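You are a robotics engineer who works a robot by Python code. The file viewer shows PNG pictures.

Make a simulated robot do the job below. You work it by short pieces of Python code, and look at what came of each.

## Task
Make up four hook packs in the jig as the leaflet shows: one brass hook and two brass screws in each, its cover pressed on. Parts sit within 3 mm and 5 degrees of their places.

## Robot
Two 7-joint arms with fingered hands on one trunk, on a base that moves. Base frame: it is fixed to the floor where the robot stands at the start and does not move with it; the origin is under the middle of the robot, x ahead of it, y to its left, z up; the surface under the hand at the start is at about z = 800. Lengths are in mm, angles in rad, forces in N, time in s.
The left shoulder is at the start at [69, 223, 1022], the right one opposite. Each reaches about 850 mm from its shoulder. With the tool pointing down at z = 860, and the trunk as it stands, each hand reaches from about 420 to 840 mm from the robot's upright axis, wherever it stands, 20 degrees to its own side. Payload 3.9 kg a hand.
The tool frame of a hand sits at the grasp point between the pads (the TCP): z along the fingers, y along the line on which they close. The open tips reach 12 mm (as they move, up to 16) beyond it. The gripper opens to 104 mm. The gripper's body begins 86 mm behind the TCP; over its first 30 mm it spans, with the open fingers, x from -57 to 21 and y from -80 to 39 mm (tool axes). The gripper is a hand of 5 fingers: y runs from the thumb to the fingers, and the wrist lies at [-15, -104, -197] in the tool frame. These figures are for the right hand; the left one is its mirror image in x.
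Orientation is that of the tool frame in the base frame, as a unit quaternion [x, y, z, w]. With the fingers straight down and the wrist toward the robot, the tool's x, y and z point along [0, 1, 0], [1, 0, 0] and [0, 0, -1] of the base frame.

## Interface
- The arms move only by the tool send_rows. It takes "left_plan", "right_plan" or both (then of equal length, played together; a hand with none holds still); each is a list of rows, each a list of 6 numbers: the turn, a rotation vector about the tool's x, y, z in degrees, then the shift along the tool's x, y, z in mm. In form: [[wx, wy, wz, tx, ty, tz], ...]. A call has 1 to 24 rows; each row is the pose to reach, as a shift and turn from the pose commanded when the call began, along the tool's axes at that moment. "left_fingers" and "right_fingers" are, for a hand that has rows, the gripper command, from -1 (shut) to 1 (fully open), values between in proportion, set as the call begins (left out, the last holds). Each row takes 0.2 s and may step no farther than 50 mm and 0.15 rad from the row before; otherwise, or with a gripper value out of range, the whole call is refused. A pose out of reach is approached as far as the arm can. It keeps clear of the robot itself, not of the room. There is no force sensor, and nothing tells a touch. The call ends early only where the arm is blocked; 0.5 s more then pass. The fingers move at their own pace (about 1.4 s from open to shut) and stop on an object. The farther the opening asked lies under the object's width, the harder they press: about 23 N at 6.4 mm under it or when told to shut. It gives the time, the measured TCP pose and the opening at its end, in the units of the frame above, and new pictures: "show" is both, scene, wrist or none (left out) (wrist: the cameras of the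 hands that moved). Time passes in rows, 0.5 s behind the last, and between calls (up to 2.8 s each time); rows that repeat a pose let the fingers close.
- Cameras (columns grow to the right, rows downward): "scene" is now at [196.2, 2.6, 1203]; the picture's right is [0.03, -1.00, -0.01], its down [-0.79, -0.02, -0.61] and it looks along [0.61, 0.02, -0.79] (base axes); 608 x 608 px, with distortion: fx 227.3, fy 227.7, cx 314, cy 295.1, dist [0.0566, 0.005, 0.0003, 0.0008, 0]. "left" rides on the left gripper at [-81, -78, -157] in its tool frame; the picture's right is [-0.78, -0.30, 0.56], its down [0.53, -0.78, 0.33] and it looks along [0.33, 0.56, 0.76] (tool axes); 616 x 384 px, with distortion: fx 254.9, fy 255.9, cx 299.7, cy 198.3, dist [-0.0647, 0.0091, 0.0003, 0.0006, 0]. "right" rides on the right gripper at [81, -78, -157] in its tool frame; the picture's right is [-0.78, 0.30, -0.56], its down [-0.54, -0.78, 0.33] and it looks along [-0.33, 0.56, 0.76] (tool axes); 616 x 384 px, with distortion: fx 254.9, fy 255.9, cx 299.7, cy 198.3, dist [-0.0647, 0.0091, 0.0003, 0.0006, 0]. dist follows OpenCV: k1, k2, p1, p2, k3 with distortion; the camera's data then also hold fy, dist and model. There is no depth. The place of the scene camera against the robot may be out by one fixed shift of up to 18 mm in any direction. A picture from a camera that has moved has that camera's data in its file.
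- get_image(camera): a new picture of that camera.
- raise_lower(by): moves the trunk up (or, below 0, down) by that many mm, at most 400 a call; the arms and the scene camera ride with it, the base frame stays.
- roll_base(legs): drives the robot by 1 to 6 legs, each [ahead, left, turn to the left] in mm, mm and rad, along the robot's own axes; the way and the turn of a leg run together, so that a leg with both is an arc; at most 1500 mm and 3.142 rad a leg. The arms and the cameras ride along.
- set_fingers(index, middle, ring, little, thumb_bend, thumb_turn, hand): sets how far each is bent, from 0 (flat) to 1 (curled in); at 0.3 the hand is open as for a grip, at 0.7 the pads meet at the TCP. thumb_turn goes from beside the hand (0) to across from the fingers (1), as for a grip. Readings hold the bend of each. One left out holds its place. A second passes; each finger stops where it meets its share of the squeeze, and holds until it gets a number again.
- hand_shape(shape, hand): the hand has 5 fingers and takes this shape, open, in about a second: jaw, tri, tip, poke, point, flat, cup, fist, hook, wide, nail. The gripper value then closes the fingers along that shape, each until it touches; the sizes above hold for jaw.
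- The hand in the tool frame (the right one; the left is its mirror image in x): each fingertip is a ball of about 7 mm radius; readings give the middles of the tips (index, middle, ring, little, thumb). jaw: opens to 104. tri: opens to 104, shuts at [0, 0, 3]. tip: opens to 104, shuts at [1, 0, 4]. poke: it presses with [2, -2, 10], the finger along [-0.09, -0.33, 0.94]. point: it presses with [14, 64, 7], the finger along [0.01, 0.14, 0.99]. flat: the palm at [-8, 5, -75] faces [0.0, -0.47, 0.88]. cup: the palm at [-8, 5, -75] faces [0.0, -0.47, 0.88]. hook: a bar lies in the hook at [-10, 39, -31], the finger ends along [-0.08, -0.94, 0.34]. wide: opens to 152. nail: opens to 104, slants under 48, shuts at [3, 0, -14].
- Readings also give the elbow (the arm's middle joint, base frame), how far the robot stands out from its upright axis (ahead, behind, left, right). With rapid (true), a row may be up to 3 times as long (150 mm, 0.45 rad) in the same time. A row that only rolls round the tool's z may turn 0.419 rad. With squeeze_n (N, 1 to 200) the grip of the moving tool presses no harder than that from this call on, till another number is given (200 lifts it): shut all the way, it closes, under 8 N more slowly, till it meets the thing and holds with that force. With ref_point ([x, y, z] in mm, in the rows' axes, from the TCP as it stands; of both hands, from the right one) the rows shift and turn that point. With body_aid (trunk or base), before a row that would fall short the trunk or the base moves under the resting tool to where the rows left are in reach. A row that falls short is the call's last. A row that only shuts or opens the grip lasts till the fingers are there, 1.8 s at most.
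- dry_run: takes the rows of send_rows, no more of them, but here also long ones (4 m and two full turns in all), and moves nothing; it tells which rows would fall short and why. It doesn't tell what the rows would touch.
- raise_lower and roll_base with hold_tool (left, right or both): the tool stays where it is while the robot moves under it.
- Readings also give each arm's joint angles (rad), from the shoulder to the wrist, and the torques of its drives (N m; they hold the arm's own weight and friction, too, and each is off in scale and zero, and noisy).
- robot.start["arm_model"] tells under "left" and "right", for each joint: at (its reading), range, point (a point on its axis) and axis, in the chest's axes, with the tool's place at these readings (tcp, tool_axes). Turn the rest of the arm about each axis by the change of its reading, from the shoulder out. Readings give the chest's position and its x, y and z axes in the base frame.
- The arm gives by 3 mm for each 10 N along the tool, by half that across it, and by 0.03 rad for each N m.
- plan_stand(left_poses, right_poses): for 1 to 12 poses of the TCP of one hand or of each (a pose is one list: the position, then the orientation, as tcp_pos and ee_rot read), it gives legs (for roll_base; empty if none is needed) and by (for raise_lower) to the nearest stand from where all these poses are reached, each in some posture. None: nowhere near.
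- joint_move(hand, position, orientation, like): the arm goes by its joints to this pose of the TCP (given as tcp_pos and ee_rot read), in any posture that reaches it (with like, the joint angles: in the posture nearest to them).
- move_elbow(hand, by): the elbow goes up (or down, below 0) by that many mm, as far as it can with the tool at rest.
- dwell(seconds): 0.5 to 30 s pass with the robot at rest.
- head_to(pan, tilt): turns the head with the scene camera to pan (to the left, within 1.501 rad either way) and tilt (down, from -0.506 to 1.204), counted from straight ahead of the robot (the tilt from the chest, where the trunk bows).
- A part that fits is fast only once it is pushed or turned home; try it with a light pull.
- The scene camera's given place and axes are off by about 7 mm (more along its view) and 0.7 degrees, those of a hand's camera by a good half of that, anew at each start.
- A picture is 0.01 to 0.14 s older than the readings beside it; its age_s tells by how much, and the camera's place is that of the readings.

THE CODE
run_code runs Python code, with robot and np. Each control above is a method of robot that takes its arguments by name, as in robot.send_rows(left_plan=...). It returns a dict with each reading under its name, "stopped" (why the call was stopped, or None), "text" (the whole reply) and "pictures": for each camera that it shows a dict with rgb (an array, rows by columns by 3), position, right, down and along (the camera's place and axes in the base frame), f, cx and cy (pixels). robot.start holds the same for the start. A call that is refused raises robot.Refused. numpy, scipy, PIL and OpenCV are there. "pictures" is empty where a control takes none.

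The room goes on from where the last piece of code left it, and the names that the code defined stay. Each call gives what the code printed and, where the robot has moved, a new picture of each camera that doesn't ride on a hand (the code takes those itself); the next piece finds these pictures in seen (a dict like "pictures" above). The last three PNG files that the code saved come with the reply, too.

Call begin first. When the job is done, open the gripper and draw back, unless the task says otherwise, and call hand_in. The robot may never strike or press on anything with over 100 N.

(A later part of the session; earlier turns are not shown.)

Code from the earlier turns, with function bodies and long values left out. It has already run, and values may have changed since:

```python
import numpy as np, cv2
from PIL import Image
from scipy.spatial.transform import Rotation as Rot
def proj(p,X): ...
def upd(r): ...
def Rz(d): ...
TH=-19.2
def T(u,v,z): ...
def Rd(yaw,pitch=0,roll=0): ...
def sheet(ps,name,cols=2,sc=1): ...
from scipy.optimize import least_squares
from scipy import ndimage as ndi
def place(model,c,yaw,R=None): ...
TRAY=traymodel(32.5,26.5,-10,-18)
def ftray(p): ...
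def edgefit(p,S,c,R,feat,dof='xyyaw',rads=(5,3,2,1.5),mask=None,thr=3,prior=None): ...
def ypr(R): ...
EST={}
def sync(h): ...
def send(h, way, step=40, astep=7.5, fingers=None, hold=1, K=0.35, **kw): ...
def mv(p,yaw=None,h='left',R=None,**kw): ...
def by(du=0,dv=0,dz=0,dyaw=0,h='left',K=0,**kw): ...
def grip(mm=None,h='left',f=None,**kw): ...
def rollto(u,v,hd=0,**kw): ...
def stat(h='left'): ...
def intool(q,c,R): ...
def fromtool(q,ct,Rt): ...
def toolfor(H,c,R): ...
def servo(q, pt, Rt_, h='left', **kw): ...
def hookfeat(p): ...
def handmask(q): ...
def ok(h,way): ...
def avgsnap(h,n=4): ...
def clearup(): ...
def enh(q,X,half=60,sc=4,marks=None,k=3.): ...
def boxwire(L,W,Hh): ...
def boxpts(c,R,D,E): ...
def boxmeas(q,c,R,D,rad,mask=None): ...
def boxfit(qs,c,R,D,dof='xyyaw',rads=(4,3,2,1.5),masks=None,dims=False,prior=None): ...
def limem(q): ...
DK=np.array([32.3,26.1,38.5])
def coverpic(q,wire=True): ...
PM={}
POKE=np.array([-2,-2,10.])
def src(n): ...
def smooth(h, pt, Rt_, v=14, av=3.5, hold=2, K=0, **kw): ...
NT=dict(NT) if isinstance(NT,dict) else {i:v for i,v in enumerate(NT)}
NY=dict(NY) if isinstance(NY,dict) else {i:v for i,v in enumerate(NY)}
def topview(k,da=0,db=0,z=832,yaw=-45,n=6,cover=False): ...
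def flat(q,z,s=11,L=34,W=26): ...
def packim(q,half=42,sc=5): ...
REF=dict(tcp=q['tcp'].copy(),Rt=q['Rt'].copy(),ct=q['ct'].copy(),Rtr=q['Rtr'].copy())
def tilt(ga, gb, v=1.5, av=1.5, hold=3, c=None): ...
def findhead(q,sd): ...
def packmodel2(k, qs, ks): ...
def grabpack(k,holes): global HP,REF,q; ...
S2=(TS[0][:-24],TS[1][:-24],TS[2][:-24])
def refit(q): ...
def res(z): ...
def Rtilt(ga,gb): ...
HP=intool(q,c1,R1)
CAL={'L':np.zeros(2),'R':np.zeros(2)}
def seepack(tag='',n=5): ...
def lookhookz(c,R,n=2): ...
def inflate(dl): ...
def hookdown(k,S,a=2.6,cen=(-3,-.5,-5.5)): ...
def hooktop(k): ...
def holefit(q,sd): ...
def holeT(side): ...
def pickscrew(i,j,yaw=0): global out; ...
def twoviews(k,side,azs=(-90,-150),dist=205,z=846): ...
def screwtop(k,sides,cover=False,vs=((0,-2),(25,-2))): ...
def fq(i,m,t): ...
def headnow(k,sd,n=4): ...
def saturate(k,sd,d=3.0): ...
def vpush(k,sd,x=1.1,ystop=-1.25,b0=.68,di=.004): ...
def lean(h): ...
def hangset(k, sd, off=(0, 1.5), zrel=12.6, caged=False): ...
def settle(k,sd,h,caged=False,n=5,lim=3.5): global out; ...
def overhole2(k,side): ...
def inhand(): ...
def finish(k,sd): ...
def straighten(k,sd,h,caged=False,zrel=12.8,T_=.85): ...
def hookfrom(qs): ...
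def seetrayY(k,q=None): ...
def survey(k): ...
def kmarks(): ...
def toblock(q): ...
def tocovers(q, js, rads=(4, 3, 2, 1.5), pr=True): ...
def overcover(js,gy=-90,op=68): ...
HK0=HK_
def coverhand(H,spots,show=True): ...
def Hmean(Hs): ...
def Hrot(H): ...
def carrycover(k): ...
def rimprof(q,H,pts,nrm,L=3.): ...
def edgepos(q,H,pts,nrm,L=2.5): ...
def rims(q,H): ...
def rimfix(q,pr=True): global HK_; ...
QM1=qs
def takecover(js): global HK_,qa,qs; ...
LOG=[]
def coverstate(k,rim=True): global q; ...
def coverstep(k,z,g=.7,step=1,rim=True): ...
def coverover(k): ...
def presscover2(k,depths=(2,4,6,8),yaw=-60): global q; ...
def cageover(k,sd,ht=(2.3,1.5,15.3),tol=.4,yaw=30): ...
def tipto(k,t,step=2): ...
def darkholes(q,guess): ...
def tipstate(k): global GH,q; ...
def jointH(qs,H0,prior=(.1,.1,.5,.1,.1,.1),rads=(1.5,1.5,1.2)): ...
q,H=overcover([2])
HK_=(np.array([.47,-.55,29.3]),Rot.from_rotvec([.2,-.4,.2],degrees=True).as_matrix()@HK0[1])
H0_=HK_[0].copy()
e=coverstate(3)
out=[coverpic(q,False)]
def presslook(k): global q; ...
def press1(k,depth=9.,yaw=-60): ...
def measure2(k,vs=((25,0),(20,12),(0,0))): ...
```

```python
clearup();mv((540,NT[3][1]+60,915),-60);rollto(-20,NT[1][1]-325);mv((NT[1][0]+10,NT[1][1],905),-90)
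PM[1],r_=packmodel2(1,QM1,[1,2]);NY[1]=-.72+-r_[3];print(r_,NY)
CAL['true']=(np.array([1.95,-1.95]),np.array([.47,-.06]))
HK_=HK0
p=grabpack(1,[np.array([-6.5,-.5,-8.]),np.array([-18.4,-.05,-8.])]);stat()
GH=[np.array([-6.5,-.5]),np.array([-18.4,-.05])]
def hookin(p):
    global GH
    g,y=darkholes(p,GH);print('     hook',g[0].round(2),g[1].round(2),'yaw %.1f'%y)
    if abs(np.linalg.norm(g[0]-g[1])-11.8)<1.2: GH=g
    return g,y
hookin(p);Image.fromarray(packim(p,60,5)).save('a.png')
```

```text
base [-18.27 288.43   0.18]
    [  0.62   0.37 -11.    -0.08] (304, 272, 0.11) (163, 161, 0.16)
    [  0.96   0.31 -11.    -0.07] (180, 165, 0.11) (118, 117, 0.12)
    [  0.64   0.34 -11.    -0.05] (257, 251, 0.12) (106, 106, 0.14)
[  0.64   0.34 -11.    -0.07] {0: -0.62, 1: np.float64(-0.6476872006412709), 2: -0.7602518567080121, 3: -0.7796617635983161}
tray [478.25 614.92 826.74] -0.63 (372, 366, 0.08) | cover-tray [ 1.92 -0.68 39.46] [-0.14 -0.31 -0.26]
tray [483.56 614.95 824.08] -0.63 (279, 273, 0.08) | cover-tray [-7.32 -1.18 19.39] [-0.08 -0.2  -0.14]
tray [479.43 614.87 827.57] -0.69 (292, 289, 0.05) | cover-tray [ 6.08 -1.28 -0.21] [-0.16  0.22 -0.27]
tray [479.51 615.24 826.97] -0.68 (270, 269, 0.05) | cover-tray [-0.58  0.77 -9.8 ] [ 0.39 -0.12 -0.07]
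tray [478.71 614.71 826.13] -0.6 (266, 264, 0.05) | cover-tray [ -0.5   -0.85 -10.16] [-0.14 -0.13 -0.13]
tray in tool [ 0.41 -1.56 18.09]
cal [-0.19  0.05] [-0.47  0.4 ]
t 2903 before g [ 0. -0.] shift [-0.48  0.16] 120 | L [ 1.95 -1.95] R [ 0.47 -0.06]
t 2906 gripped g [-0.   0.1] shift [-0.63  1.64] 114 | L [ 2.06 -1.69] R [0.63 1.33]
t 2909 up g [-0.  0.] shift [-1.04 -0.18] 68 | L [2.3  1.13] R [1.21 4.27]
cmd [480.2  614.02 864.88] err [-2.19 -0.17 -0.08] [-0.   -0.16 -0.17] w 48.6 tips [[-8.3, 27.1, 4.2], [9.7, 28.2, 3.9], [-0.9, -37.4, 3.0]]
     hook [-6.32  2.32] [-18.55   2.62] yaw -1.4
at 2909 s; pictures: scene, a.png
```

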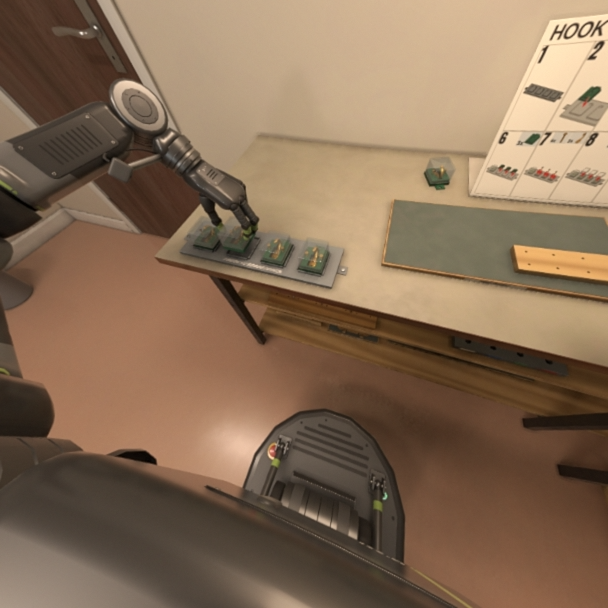

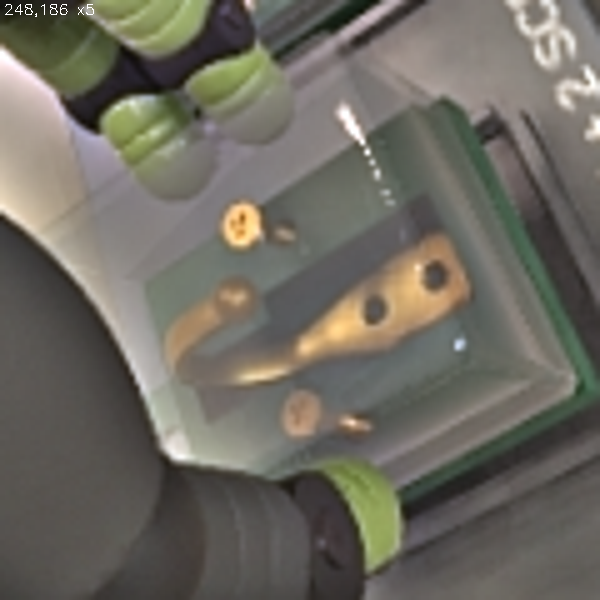

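```python
def rehold(d=(0,0,0),dof='xyyaw',n=6):
    global HP,REF
    q=avgsnap('left',n);c0,R0_=fromtool(q,*HP);m=ndi.binary_dilation((hookfeat(q)>.5)|handmask(q),iterations=1)
    c,R,st=edgefit(q,S2,c0+R0_@np.array(d,float),R0_,ftray(q),mask=m,rads=(2.5,2,1.5),dof='xy',thr=.8)
    c,R,st=edgefit(q,S2,c,R,ftray(q),mask=m,rads=(2,1.5,1.5),dof=dof,thr=.8);print('in-hand',(c-c0)@R0_,ypr(R)-ypr(R0_),st)
    HP=intool(q,c,R);REF['ct'],REF['Rtr']=REF['tcp']+REF['Rt']@HP[0],REF['Rt']@HP[1];return q,c,R
q,c,R=rehold((-.7,2.8,0));p=seepack('up');hookin(p)
m=ndi.binary_dilation((hookfeat(q)>.5)|handmask(q),iterations=1)
c2,R2,st=edgefit(q,S2,c,R,ftray(q),mask=m,rads=(1.5,1.5),dof='6',thr=.8);print('6dof',(c2-c)@R,ypr(R2)-ypr(R),st)
ck,Rk,_,st=boxfit([q],c+R@[0,0,-10],R,DK,dof='6',rads=(2,1.5,1.5),masks=[limem(q)|handmask(q)],prior=[.1,.1,.3,.1,.1,.1]);print('cover',(ck+Rk@[0,0,10]-c)@R,ypr(Rk)-ypr(R),st)
Image.fromarray(enh(q,c,75,5,place([TRAY[0],TRAY[1],TRAY[5]],c,0,R)+place(boxwire(*DK),c+R@[0,0,-10],0,R),1.3)).save('a.png')
```

```text
in-hand [-1.01  2.69  0.  ] [0.03 0.   0.  ] (110, 110, 0.1)
t 2909 up g [-0.  0.] shift [ 0.01 -0.01] 106 | L [ 2.25 -1.73] R [1.18 1.4 ]
     hook [-6.35 -0.52] [-18.59  -0.23] yaw -1.4
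6dof [ 0.23 -0.09 -0.11] [ 0.91 -1.79 -3.32] (97, 97, 0.04)
cover [0.93 0.15 1.2 ] [ 0.42 -0.66 -1.2 ] (67, 67)
at 2909 s; pictures: a.png
```

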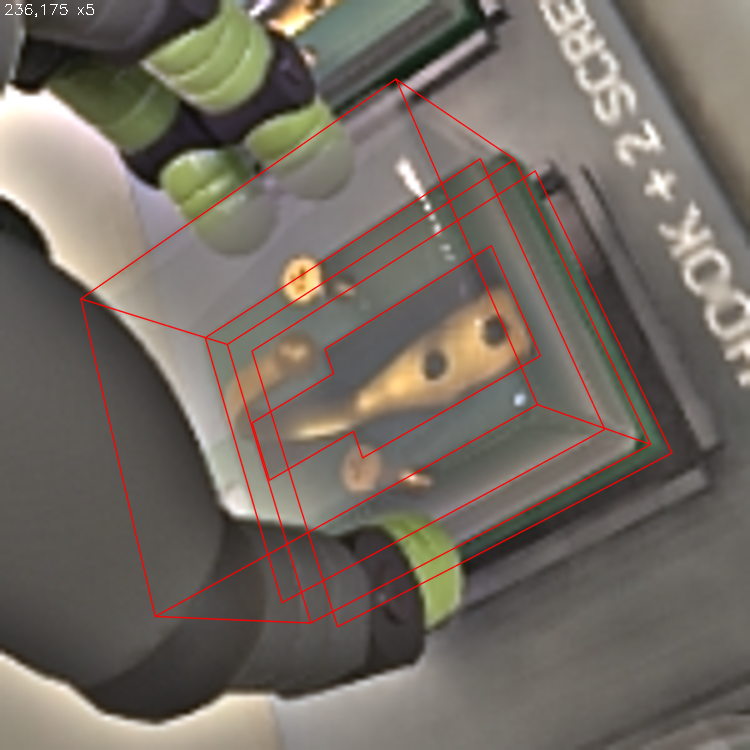

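```python
CAL['L']=CAL['L']-[.3,.22];CAL['R']=CAL['R']-[.28,.1]
NY[0]=-.65
PC=T(*NT[1],876);tilt(0,0);p=seepack('level')
for g in ((-3,2),(-5,4),(-7,6),(-9,8)):
    tilt(*g,av=.7,hold=2);p=seepack(g,4)
    if p['L'][0]<0 and p['L'][1]>0 and p['R'][0]<0: break
hookin(p);tilt(0,0,av=1);p=seepack('level');stat()
Image.fromarray(packim(p,55,5)).save('a.png')
```

```text
t 2911 level g [0.1 0. ] shift [0.04 0.  ] 110 | L [ 1.93 -1.98] R [1.12 1.24]
t 2913 (-3, 2) g [-2.6  2. ] shift [0.59 0.26] 102 | L [ 1.88 -1.89] R [0.71 1.17]
t 2915 (-5, 4) g [-4.7  3.9] shift [0.46 0.08] 101 | L [ 1.4 -1.8] R [-1.79  1.37]
t 2917 (-7, 6) g [-6.9  5.8] shift [0.52 0.08] 94 | L [ 1.29 -1.79] R [-1.84  1.35]
t 2919 (-9, 8) g [-8.8  7.9] shift [0.55 0.1 ] 89 | L [ 1.2  -1.71] R [-1.87  1.35]
     hook [-6.95 -0.41] [-18.96  -0.04] yaw -1.8
t 2924 level g [-0.2 -0.2] shift [0.06 0.25] 117 | L [ 1.62 -1.78] R [-1.48  1.46]
cmd [481.1  609.47 894.09] err [-0.55 -0.77 -0.99] [ 0.21 -0.13 -0.04] w 48.7 tips [[-8.3, 27.1, 4.2], [8.1, 27.8, 4.5], [-0.3, -36.7, 3.6]]
at 2924 s; pictures: scene, a.png
```

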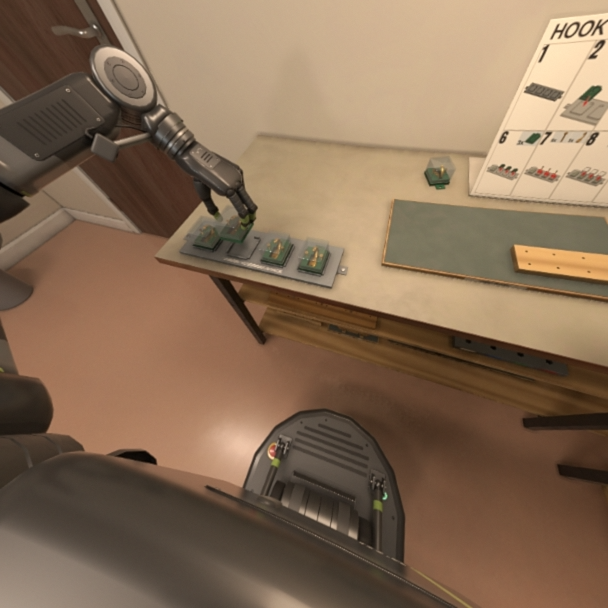

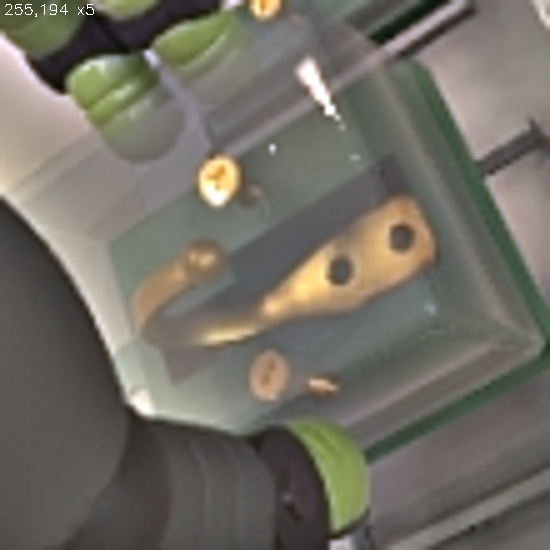

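```python
tilt(-8,7,av=1.5,hold=0)
for g in ((-10,9),(-11.5,10.5),(-13,12)):
    tilt(*g,av=.6,hold=3);p=seepack(g,4)
    if p['L'][0]<0 and p['L'][1]>0: break
hookin(p);out=[packim(p,55,5)];tilt(0,0,av=1);p=seepack('level');hookin(p)
out.append(packim(p,55,5));sheet(out,'a.png',2)
```

```text
t 2928 (-10, 9) g [-9.7  9.1] shift [0.42 0.12] 93 | L [ 1.27 -1.77] R [-2.    1.71]
t 2930 (-11.5, 10.5) g [-11.4  10.3] shift [0.54 0.14] 93 | L [ 1.17 -1.57] R [-2.04  1.65]
t 2932 (-13, 12) g [-12.7  11.7] shift [0.44 0.13] 86 | L [ 1.31 -1.65] R [-1.89  1.49]
     hook [-6.94 -0.36] [-19.04  -0.08] yaw -1.3
t 2938 level g [-0.3 -0. ] shift [0.02 0.32] 108 | L [ 1.69 -1.89] R [-1.56  1.5 ]
     hook [-6.56 -0.43] [-18.7  -0.1] yaw -1.6
at 2939 s; pictures: scene, a.png
```

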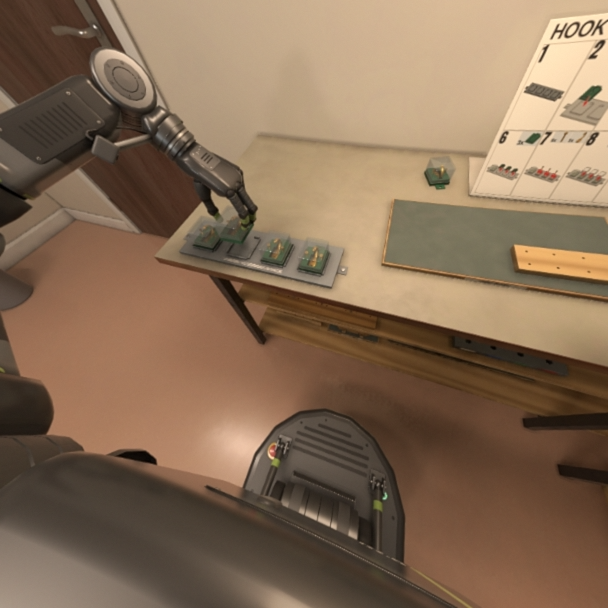

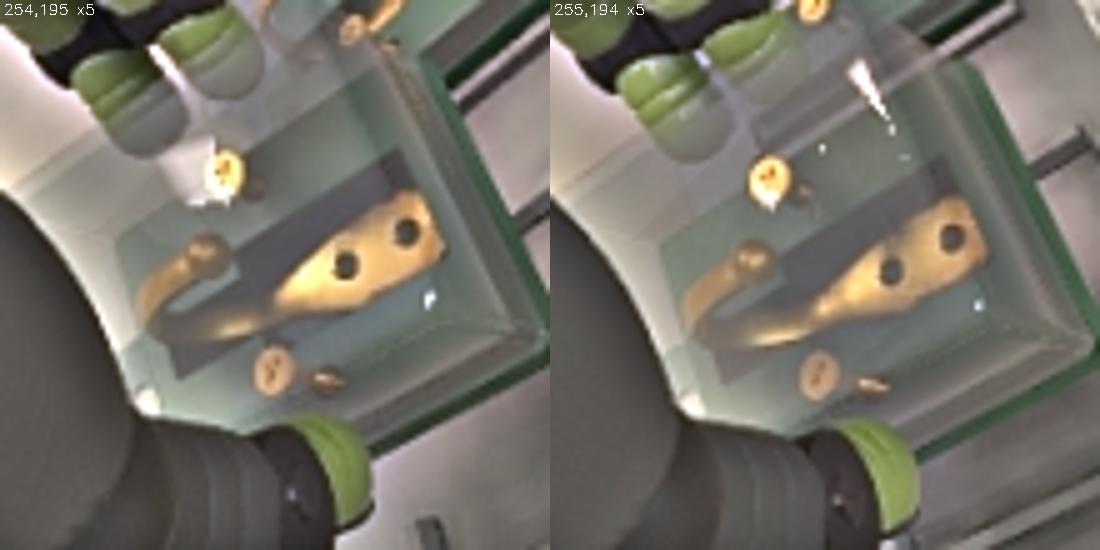

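```python
tilt(-11,0,av=2,hold=0)
for g in ((-13,0),(-15,0),(-17,0),(-19,0)):
    tilt(*g,av=.7,hold=3);p=seepack(g,4)
    if p['L'][0]<.3: break
hookin(p);out=[packim(p,55,5)];tilt(0,0,av=1.5);p=seepack('level');hookin(p)
out.append(packim(p,55,5));sheet(out,'a.png',2)
```

```text
t 2943 (-13, 0) g [-12.7  -0.1] shift [0.69 0.16] 92 | L [ 1.05 -1.62] R [-2.17  1.79]
t 2944 (-15, 0) g [-14.8  -0.1] shift [0.31 0.18] 103 | L [-0.3  -1.82] R [-1.98  1.69]
     hook [-6.9  -0.35] [-18.93  -0.09] yaw -1.2
t 2948 level g [-0.1 -0. ] shift [-0.09  0.33] 106 | L [ 0.36 -2.18] R [-1.51  1.45]
     hook [-6.5  -0.46] [-18.59  -0.12] yaw -1.6
at 2948 s; pictures: scene, a.png
```

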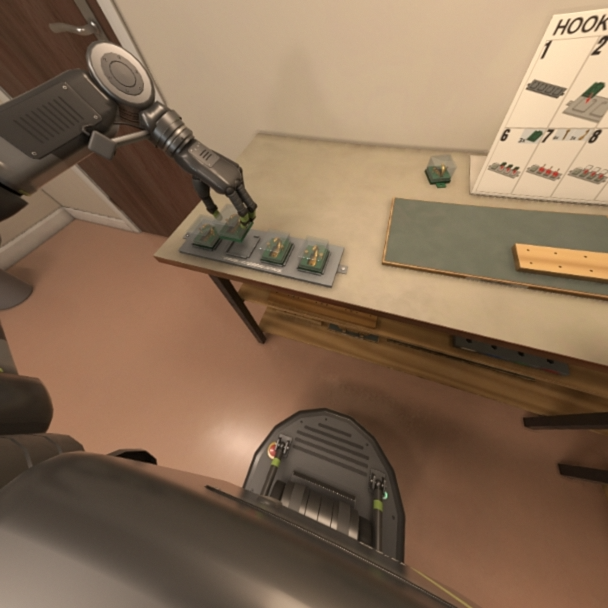

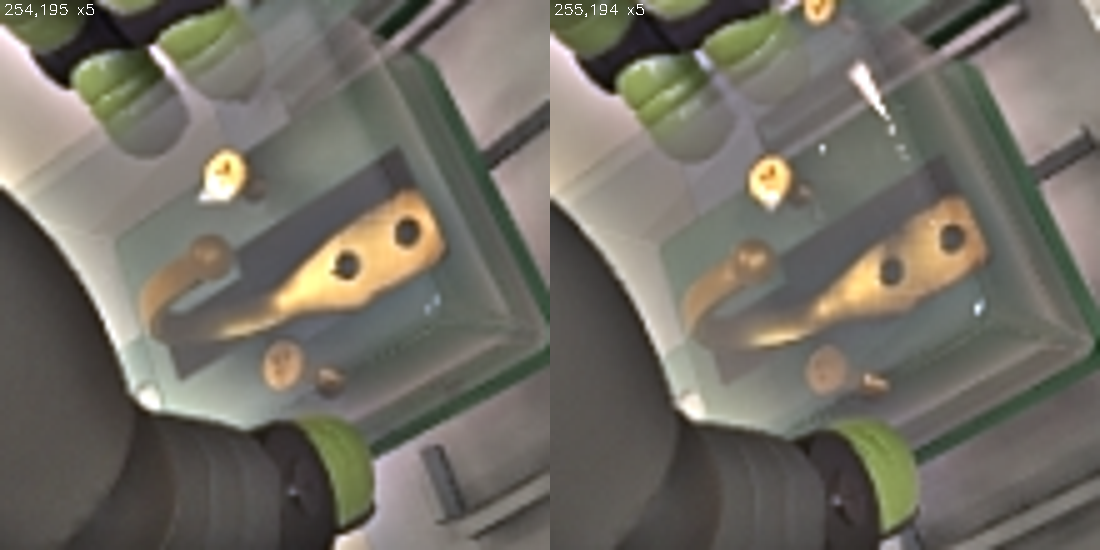

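```python
tilt(-3,9,av=2,hold=0)
for g in ((-3,11),(-3,13),(-3,15),(-3,17),(-3,18.5)):
    tilt(*g,av=.7,hold=3);p=seepack(g,4)
    if p['L'][1]>-.6: break
hookin(p);out=[packim(p,55,5)];tilt(0,0,av=1.5);p=seepack('level');hookin(p)
out.append(packim(p,55,5));sheet(out,'a.png',2)
```

```text
t 2952 (-3, 11) g [-3.1 10.7] shift [0.24 0.27] 98 | L [ 0.07 -1.91] R [-1.9   1.68]
t 2953 (-3, 13) g [-3.2 12.8] shift [0.23 0.3 ] 99 | L [0.07 0.46] R [-1.91  1.65]
     hook [-6.96 -0.34] [-18.93  -0.07] yaw -1.3
t 2957 level g [ 0.1 -0.3] shift [-0.12  0.33] 113 | L [1.65 0.68] R [-1.59  1.67]
     hook [-6.52 -0.45] [-18.62  -0.11] yaw -1.6
at 2957 s; pictures: scene, a.png
```

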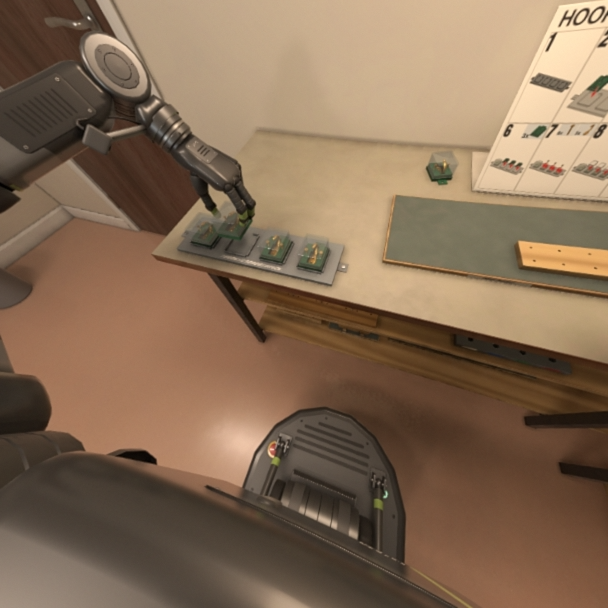

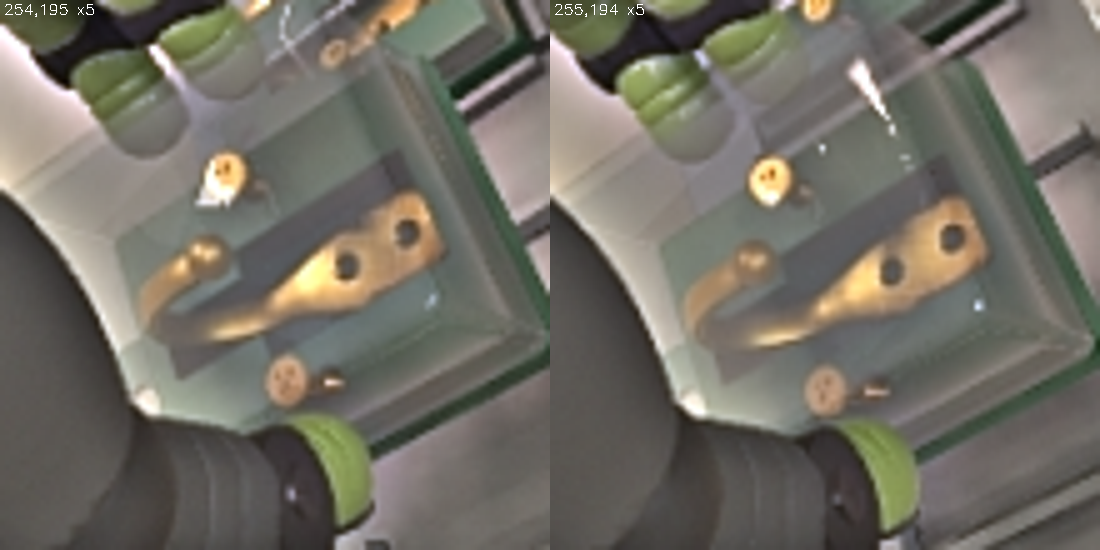

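```python
def kick(g0,g1,hp=60,hold=1):
    tilt(*g0,av=2,hold=1)
    R0k,R1k=Rtilt(*g0),Rtilt(*g1);piv=PC+R0k@[0,0,hp];pt,Rt_=toolfor(HP,piv-R1k@[0,0,hp],R1k);p0,R0_=EST['left']
    pt0,Rt0=toolfor(HP,PC,R0k);pt=pt+(p0-pt0)
    row=[float(a) for a in np.r_[Rot.from_matrix(R0_.T@Rt_).as_rotvec(degrees=True),R0_.T@(pt-p0)]]
    r=upd(robot.send_rows(left_plan=[row]*(1+hold),rapid=True));EST['left']=(pt,Rt_)
    if r['stopped']: print(r['stopped'])
def look(tag):
    global p
    p=seepack(tag,4);g,y=darkholes(p,GH);d=(np.array([-6.5,-.5])-g[0]+np.array([-18.4,-.1])-g[1])/2
    print('       by hook: L',(p['L']+d).round(2),'R',(p['R']+d).round(2),'d',d.round(2),'yaw %.1f'%y);return p
look('start')
for i in range(2):
    kick((-1,1),(11,-10),hp=50);look('kick')
    tilt(-2,2,av=2,hold=0);tilt(-7,7,av=.7,hold=1);tilt(0,0,av=2);look('back')
stat();Image.fromarray(packim(p,55,5)).save('a.png')
```

```text
t 2957 start g [ 0.1 -0.3] shift [-0.08  0.33] 113 | L [1.64 0.68] R [-1.62  1.67]
       by hook: L [1.81 0.66] R [-1.45  1.65] d [ 0.17 -0.02] yaw -1.6
t 2958 kick g [ 10.9 -10.1] shift [0.39 0.2 ] 82 | L [ 1.03 -1.27] R [ 0.22 -0.42]
       by hook: L [ 2.35 -2.17] R [ 1.54 -1.32] d [ 1.31 -0.9 ] yaw -2.1
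t 2967 back g [0.1 0.1] shift [-0.22  0.34] 108 | L [1.59 0.7 ] R [-1.62  1.69]
       by hook: L [1.51 0.9 ] R [-1.7   1.88] d [-0.08  0.19] yaw -0.9
t 2969 kick g [10.9 -9.9] shift [0.26 0.48] 90 | L [ 0.92 -1.43] R [ 0.37 -0.64]
       by hook: L [ 2.61 -2.55] R [ 2.05 -1.76] d [ 1.68 -1.12] yaw -5.6
t 2978 back g [-0.2  0. ] shift [-0.11  0.36] 104 | L [1.65 0.63] R [-1.77  1.74]
       by hook: L [1.48 0.95] R [-1.94  2.06] d [-0.17  0.32] yaw -1.3
cmd [481.1  609.47 894.09] err [-0.07 -0.92  0.41] [ 0.1  -0.14  0.07] w 48.7 tips [[-8.3, 27.1, 4.2], [8.1, 27.8, 4.5], [-0.5, -36.8, 3.4]]
at 2978 s; pictures: scene, a.png
```

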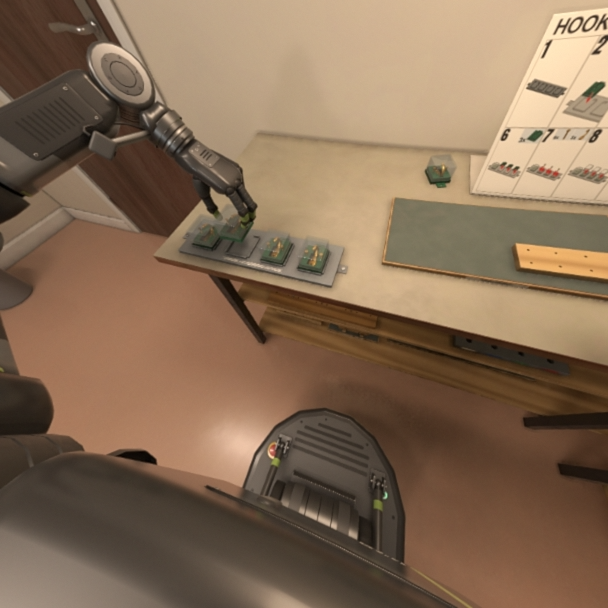

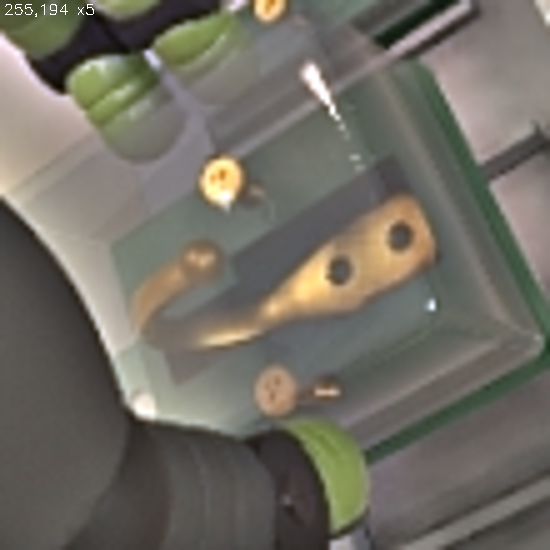

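```python
def swing(g0,g1,n=2,hold=1):
    tilt(*g0,av=3,hold=0);p0,R0_=EST['left'];off=p0-toolfor(HP,PC,Rtilt(*g0))[0];rows=[]
    for i in range(1,n+1):
        g=np.array(g0)+(np.array(g1)-g0)*i/n;pt,Rt_=toolfor(HP,PC,Rtilt(*g));pt=pt+off
        rows.append([float(a) for a in np.r_[Rot.from_matrix(R0_.T@Rt_).as_rotvec(degrees=True),R0_.T@(pt-p0)]])
    r=upd(robot.send_rows(left_plan=rows+[rows[-1]]*hold,rapid=True));EST['left']=(pt,Rt_)
    if r['stopped']: print(r['stopped']);sync('left');raise RuntimeError
print(ok('left',[toolfor(HP,PC,Rtilt(*g)) for g in ((14,2),(-21,2))]))
def backto(g,n=2):
    tilt(-.5*np.sign(g[0]),g[1],av=4,hold=0);tilt(*g,av=.6,hold=1)
tilt(4,2,av=.6,hold=1);look('ref');out=[packim(p,40,7)]
for i in range(3):
    swing((13,2),(-20,2));look('kick');backto((4.5,2));look('back')
out.append(packim(p,40,7));sheet(out,'a.png',2);stat()
```

```text
True
t 2981 ref g [3.9 1.7] shift [-0.04  0.39] 104 | L [1.64 0.6 ] R [-1.86  1.66]
       by hook: L [1.9  1.21] R [-1.6   2.27] d [0.26 0.61] yaw 1.2
t 2984 kick g [-19.7   1.9] shift [0.28 0.5 ] 85 | L [-1.37  0.37] R [-2.42  1.92]
       by hook: L [-0.68  0.58] R [-1.73  2.14] d [0.69 0.21] yaw 0.1
t 2988 back g [4.5 2.1] shift [-0.11  0.55] 107 | L [1.2  0.53] R [-2.07  1.76]
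       by hook: L [1.92 1.  ] R [-1.36  2.23] d [0.72 0.47] yaw 0.3
t 2991 kick g [-20.    1.9] shift [0.14 0.64] 83 | L [-1.63  0.39] R [-2.58  2.15]
       by hook: L [-0.94  0.68] R [-1.89  2.44] d [0.69 0.29] yaw 0.4
t 2996 back g [4.3 1.9] shift [0.03 0.82] 106 | L [1.22 0.35] R [-2.25  1.88]
       by hook: L [1.82 0.95] R [-1.65  2.48] d [0.6 0.6] yaw 2.5
t 2999 kick g [-20.   2.] shift [0.07 0.77] 83 | L [-1.96  0.37] R [-2.71  2.08]
       by hook: L [-1.21  0.64] R [-1.96  2.35] d [0.75 0.27] yaw 0.6
t 3004 back g [4.5 1.9] shift [-0.14  0.77] 110 | L [0.92 0.32] R [-2.37  2.21]
       by hook: L [1.68 0.54] R [-1.61  2.43] d [0.76 0.22] yaw 1.6
cmd [482.53 610.08 894.12] err [-2.5  -2.31 -0.82] [ 0.02 -0.    0.05] w 48.5 tips [[-8.3, 27.1, 4.2], [8.1, 27.8, 4.5], [-0.8, -36.5, 2.6]]
at 3004 s; pictures: scene, a.png
```

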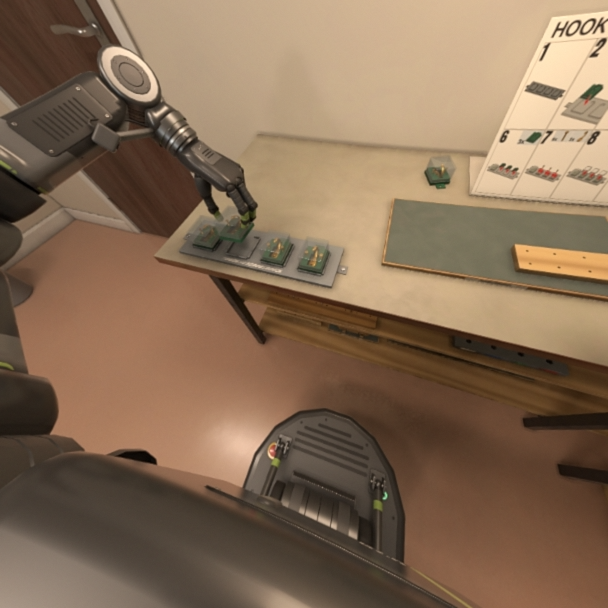

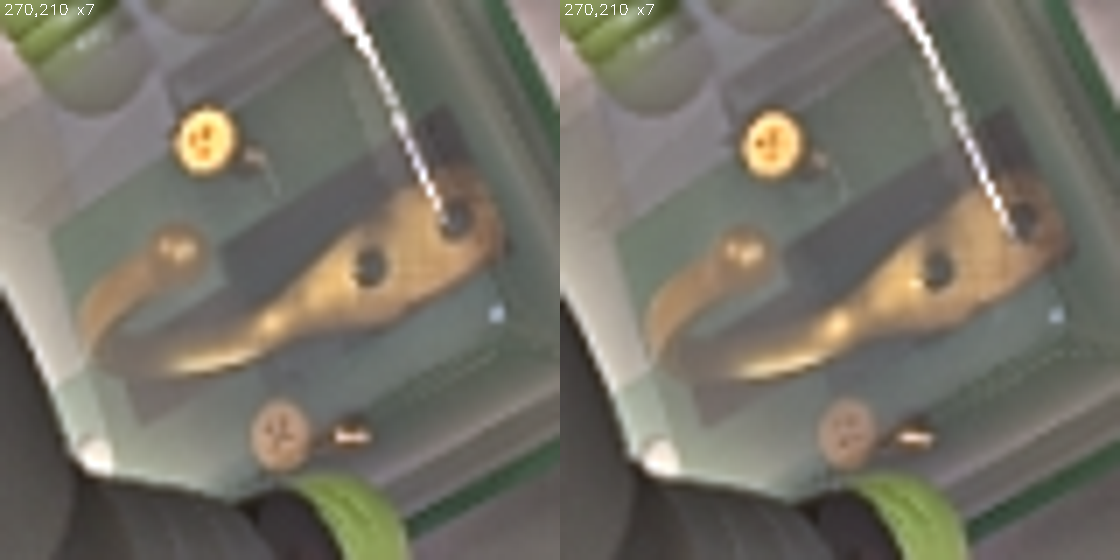

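```python
def look(tag):
    global p
    p=seepack(tag,4);g,y=darkholes(p,GH);print('       L-R',(p['L']-p['R']).round(2),'hook',g[0].round(2),g[1].round(2),'yaw %.1f'%y);return p
print(ok('left',[toolfor(HP,PC,Rtilt(*g)) for g in ((-3,14),(-3,-18))]))
tilt(0,0,av=2);by(hold=1,K=.6);rehold();look('level')
swing((13,2),(-20,2));look('kick a')
tilt(-3,6,av=4,hold=0)
for i in range(3):
    swing((-3,12),(-3,-17));look('kick b')
    tilt(-3,0,av=4,hold=0);tilt(-3,7,av=.6,hold=1);look('back')
stat();Image.fromarray(packim(p,50,6)).save('a.png')
```

```text
True
in-hand [-0.39  0.8  -0.  ] [ 0.62 -0.    0.  ] (100, 99, 0.06)
t 3006 level g [ 0.  -0.1] shift [-0.04  0.  ] 102 | L [1.3  0.27] R [-2.28  2.18]
       L-R [ 3.57 -1.91] hook [-6.71 -0.2 ] [-18.63  -0.21] yaw 0.0
t 3009 kick a g [-20.    1.9] shift [0.53 0.07] 83 | L [-1.74  0.2 ] R [-2.89  2.39]
       L-R [ 1.15 -2.19] hook [-7.2  -0.28] [-19.14  -0.22] yaw -0.3
t 3013 kick b g [ -3. -17.] shift [0.46 0.16] 94 | L [-1.37 -1.72] R [-4.25 -0.7 ]
       L-R [ 2.88 -1.03] hook [-7.58 -0.39] [-21.41   0.14] yaw -2.2
t 3019 back g [-3.   6.9] shift [-0.06  0.02] 95 | L [-1.36  0.37] R [-2.44  1.97]
       L-R [ 1.08 -1.61] hook [-6.88 -1.62] [-18.69  -1.01] yaw -3.0
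t 3021 kick b g [ -2.9 -16.9] shift [-0.06 -0.  ] 99 | L [-1.04 -1.88] R [ 2.75 -2.2 ]
       L-R [-3.79  0.32] hook [-7.41 -0.45] [-21.87   1.06] yaw -5.9
t 3026 back g [-3.   6.7] shift [-0.17  0.02] 94 | L [-1.45  0.29] R [-2.48  2.08]
       L-R [ 1.03 -1.79] hook [-7.05 -1.8 ] [-18.81  -1.06] yaw -3.6
t 3028 kick b g [ -2.9 -16.9] shift [-0.24  0.05] 98 | L [-1.76 -1.83] R [-2.79 -0.51]
       L-R [ 1.03 -1.32] hook [-7.64 -0.64] [-21.67  -1.53] yaw 3.6
t 3034 back g [-2.9  7.1] shift [-0.47  0.01] 96 | L [-1.49 -1.33] R [-2.43  2.24]
       L-R [ 0.93 -3.57] hook [-7.   -1.73] [-18.65  -1.14] yaw -2.9
cmd [480.49 610.9  894.59] err [-0.38 -2.15 -1.29] [-0.22  0.1  -0.31] w 49.2 tips [[-8.3, 27.1, 4.2], [8.1, 27.8, 4.5], [-1.1, -37.7, 2.7]]
at 3034 s; pictures: scene, a.png
```

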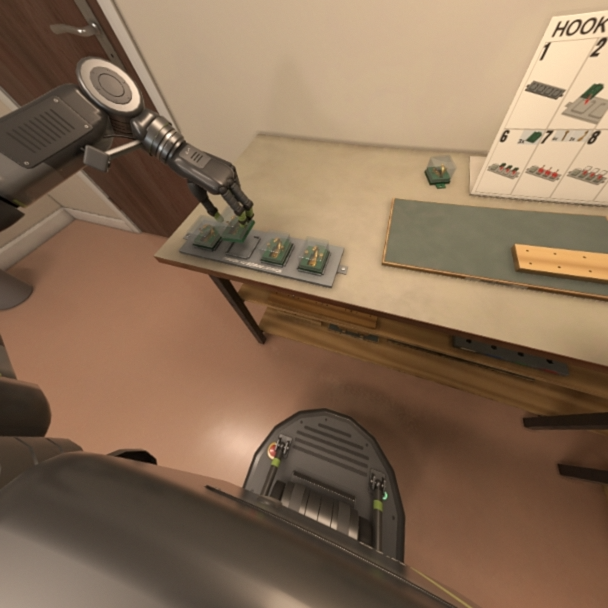

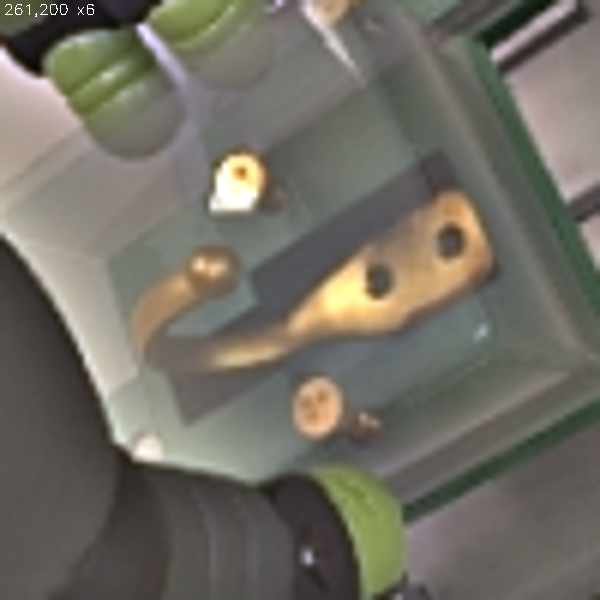

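```python
for g in ((-3,10),(-3,12),(-3,14),(-3,15.5)):
    tilt(*g,av=.7,hold=2);look(g)
    if p['L'][1]>0: break
tilt(-1,1,av=2);out=[]
for yw,pc in ((0,(580,600,876)),(20,(580,600,876)),(40,(580,590,876))):
    W=[toolfor(HP,T(*pc),Rz(yw)@Rtilt(-1,1))]
    if not ok('left',W): continue
    smooth('left',*W[0],v=10,av=2,hold=2);look(yw);out.append(packim(p,60,4));qk=p
sheet(out,'a.png',3)
```

```text
t 3036 (-3, 10) g [-2.7 10.1] shift [-0.5   0.04] 96 | L [-1.45  0.41] R [-2.36  2.18]
       L-R [ 0.91 -1.77] hook [-7.2  -2.14] [-18.65  -1.18] yaw -4.8
t 3042 0 g [-1.   0.9] shift [-0.09  0.09] 101 | L [0.36 0.26] R [-2.8   1.96]
       L-R [ 3.15 -1.7 ] hook [-7.32 -1.67] [-19.78  -0.98] yaw -3.2
t 3045 20 g [-0.8  1. ] shift [0.07 0.1 ] 96 | L [0.19 0.35] R [-2.91  1.94]
       L-R [ 3.1  -1.59] hook [-7.76 -1.35] [-19.54  -1.34] yaw -0.1
t 3049 40 g [-0.8  0.7] shift [0.07 0.03] 95 | L [0.14 0.47] R [-3.15  2.23]
       L-R [ 3.29 -1.76] hook [-7.46 -1.05] [-19.48  -1.12] yaw 0.3
at 3049 s; pictures: scene, a.png
```

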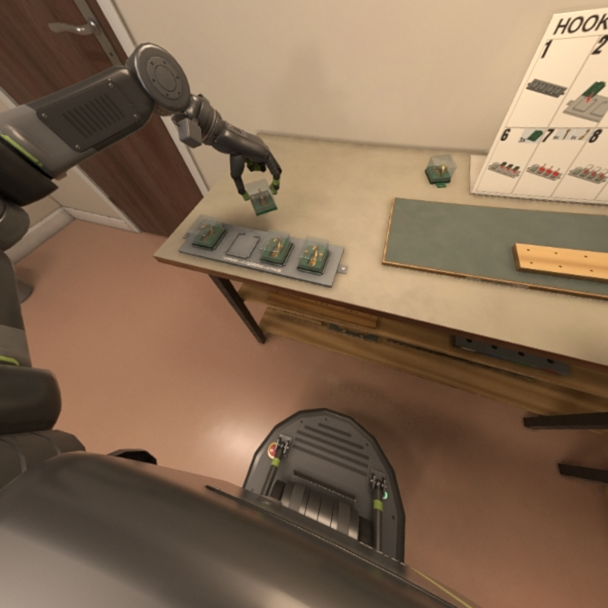

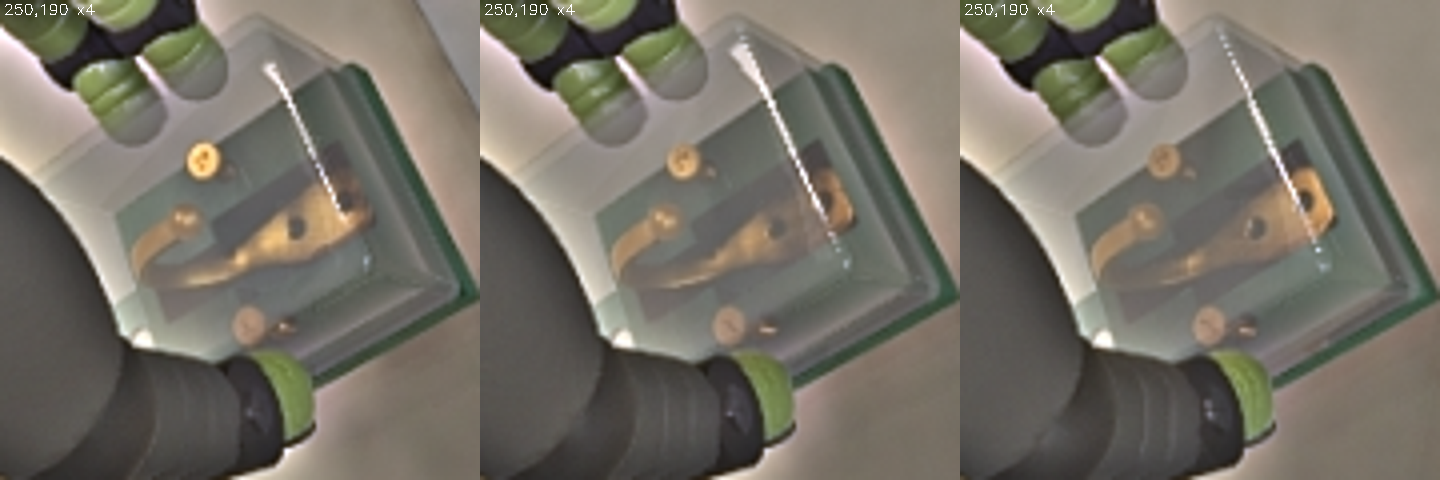

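```python
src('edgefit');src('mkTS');print([np.array(t).shape for t in TRAY]);print(TRAY[5],TRAY[0])
q=avgsnap('left',8);c,R=fromtool(q,*HP);mk=limem(q)|handmask(q)
for dz in (0,-2):
    ck,Rk,_,st=boxfit([q],c+R@[-.43*dz,.41*dz,-10+dz],R,DK,dof='6',rads=(2,1.5,1.5),masks=[mk],prior=[.1,.1,.1,.05,.05,.05]);print('cover',(ck+Rk@[0,0,10]-c)@R,ypr(R.T@Rk)+[TH,0,0],st)
m=ndi.binary_dilation((hookfeat(q)>.5)|handmask(q),iterations=1)
c2,R2,st=edgefit(q,S2,c,R,ftray(q),mask=m,rads=(2,1.5,1.5),dof='6',thr=.8);print('6dof',(c2-c)@R,ypr(R.T@R2)+[TH,0,0],st)
sheet([enh(q,c,70,5,place([TRAY[0],TRAY[1],TRAY[5]],c,0,R)+place(boxwire(*DK),c+R@[0,0,-10],0,R),1.6),enh(q,c,70,5,place([TRAY[0],TRAY[1],TRAY[5]],ck+Rk@[0,0,10],0,Rk)+place(boxwire(*DK),ck,0,Rk),1.6)],'a.png',2)
```

```text
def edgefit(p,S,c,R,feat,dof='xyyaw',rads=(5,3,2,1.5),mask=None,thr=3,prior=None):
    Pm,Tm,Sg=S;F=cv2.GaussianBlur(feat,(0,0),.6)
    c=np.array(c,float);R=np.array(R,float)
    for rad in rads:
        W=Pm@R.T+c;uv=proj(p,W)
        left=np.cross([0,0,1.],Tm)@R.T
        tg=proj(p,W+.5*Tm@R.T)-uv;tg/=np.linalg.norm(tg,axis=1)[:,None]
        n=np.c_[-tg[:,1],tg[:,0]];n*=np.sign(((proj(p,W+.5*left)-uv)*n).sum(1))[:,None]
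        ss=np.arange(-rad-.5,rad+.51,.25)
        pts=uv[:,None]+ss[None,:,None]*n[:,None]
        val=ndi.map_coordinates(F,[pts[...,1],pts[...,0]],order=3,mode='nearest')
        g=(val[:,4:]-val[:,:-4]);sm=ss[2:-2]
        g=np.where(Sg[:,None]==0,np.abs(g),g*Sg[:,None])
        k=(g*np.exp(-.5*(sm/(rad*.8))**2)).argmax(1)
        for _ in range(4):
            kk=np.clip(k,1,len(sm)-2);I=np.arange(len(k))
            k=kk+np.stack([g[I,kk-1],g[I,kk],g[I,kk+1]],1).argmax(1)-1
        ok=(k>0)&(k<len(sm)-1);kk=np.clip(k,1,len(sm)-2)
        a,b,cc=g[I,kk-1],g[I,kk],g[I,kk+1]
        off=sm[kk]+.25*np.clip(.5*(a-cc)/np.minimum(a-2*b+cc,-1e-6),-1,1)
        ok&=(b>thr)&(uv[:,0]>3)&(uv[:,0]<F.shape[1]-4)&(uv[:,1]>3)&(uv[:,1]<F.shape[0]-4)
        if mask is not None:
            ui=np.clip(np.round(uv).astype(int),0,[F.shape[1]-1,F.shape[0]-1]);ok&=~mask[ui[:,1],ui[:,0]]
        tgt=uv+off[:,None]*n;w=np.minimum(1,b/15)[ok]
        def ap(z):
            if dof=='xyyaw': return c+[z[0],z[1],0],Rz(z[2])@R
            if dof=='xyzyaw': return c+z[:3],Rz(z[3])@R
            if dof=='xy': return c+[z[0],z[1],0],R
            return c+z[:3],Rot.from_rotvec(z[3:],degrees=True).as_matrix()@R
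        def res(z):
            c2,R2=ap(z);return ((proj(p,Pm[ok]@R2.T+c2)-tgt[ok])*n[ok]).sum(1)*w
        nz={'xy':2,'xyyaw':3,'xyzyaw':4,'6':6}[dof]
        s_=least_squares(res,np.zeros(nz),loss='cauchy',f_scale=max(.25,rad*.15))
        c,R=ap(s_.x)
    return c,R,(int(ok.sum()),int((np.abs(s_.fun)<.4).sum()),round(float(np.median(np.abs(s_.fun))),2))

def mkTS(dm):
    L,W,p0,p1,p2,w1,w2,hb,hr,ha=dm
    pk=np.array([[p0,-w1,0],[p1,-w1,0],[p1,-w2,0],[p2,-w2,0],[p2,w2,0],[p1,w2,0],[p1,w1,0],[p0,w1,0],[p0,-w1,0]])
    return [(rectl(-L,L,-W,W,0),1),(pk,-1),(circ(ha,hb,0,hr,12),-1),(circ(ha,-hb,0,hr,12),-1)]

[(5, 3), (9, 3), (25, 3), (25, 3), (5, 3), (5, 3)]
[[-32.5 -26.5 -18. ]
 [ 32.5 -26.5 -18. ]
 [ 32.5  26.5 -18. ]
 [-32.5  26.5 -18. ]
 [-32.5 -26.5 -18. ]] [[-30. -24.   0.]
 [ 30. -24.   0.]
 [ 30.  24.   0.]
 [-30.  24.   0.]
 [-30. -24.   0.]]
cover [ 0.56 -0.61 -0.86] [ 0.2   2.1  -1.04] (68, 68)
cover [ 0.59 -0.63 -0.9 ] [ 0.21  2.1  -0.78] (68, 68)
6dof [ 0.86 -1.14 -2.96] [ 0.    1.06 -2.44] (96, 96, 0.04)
at 3049 s; pictures: a.png
```

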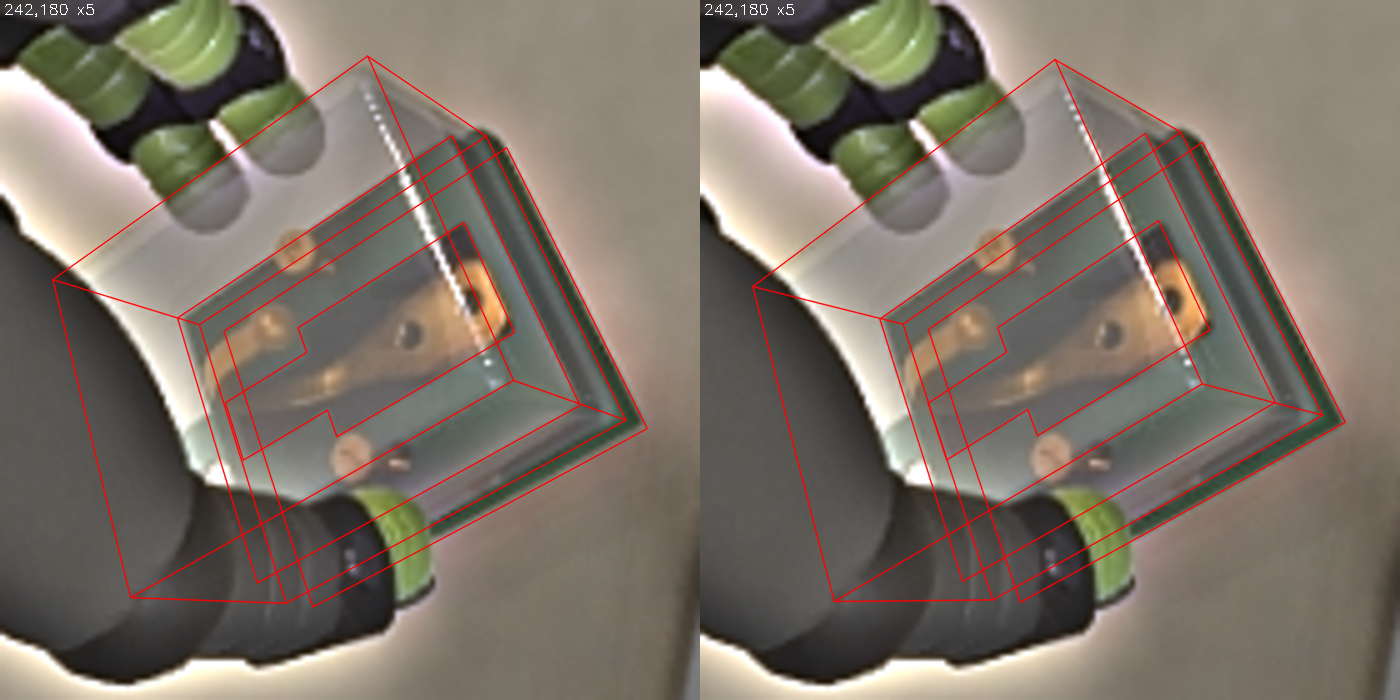

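```python
def packfit(q,c,R,pr=True,zc=-10.,prior=(.02,.02,.1,.03,.03,.03),rads=(2,1.5,1.5)):
    # tray top edges and cover edges together, 6 degrees of freedom
    mk=limem(q)|handmask(q);m=ndi.binary_dilation((hookfeat(q)>.5)|handmask(q),iterations=1);F=cv2.GaussianBlur(ftray(q),(0,0),.6);z=np.zeros(6)
    keep=~((S2[0][:,0]<-29)|(S2[0][:,1]>23));Pm,Tm,Sg=[a[keep] for a in S2]
    def ap(z): return c+R@z[:3],R@Rot.from_rotvec(z[3:],degrees=True).as_matrix()
    for rad in rads:
        c1,R1=ap(z);E,t,n=boxmeas(q,c1+R1@[0,0,zc],R1,DK,rad,mk)
        W=Pm@R1.T+c1;uv=proj(q,W);left=np.cross([0,0,1.],Tm)@R1.T;tg=proj(q,W+.5*Tm@R1.T)-uv;tg/=np.linalg.norm(tg,axis=1)[:,None]
        nn=np.c_[-tg[:,1],tg[:,0]];nn*=np.sign(((proj(q,W+.5*left)-uv)*nn).sum(1))[:,None];ss=np.arange(-rad-.5,rad+.51,.125)
        val=sum(ndi.map_coordinates(F,[(uv[:,None]+ss[None,:,None]*nn[:,None]+tt*tg[:,None])[...,i] for i in (1,0)],order=3) for tt in (-1,0,1))/3
        g=(val[:,8:]-val[:,:-8])*Sg[:,None];sm=ss[4:-4];k=g.argmax(1);ui=np.round(uv).astype(int)
        okk=(k>0)&(k<len(sm)-1)&(g.max(1)>.8)&~m[ui[:,1],ui[:,0]];tgt=uv+sm[k][:,None]*nn
        def f(z):
            c2,R2=ap(z)
            return np.r_[((proj(q,boxpts(c2+R2@[0,0,zc],R2,DK,E))-t)*n).sum(1),((proj(q,Pm[okk]@R2.T+c2)-tgt[okk])*nn[okk]).sum(1),z*prior]
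        s_=least_squares(f,z,loss='cauchy',f_scale=.3);z=s_.x
    p=dict(q);p['ct'],p['Rtr']=ap(z);p['hm']=handmask(q);p['L'],p['R']=findhead(p,1),findhead(p,-1)
    if pr: print('fit',z.round(2),len(t),int(okk.sum()),'res %.2f'%np.median(np.abs(s_.fun)),'L',p['L'].round(2),'R',p['R'].round(2))
    return p
p=packfit(q,c,R);p=packfit(q,p['ct'],p['Rtr']);qclean=q
print(len(LOG))
for i,a in enumerate(LOG):
    e=(a['tcp']-a['ct'])[2]
    if e<22 and abs(ypr(a['Rt']@HK0[1])[0])<5: print(i,'%.1f'%e,end=' ');packfit(a,a['ct'],a['Rtr'])
```

```text
fit [ 1.29 -1.53 -3.87 -1.66  1.12  0.06] 63 57 res 0.10 L [1.52 0.25] R [-2.21  1.24]
fit [ 0.06 -0.05 -0.17 -0.32 -0.3   0.07] 62 56 res 0.12 L [1.67 0.15] R [-2.17  1.19]
29
7 19.9 fit [-0.48  0.1   0.54  3.81 -0.3   0.63] 54 68 res 0.21 L [-0.12  1.37] R [0.87 0.75]
8 19.7 fit [-0.48 -0.02  0.38  3.58  0.06  0.53] 58 64 res 0.18 L [-0.1   1.37] R [0.9  0.69]
9 19.8 fit [-0.54  0.02  0.5   3.95 -0.35  0.77] 58 73 res 0.13 L [0.02 1.53] R [1.   0.75]
26 19.2 fit [-0.55  0.89  2.03  5.78 -0.53  0.19] 56 69 res 0.23 L [-1.01  2.02] R [0.52 0.18]
27 18.5 fit [-0.58  0.49  1.15  5.32 -0.6   0.39] 52 73 res 0.22 L [-0.48  1.8 ] R [0.87 0.  ]
28 18.1 fit [-0.53  0.38  0.92  5.3  -0.92  0.77] 48 72 res 0.20 L [-0.12  1.75] R [ 0.98 -0.05]
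at 3049 s; pictures: none, as the robot has not moved
```

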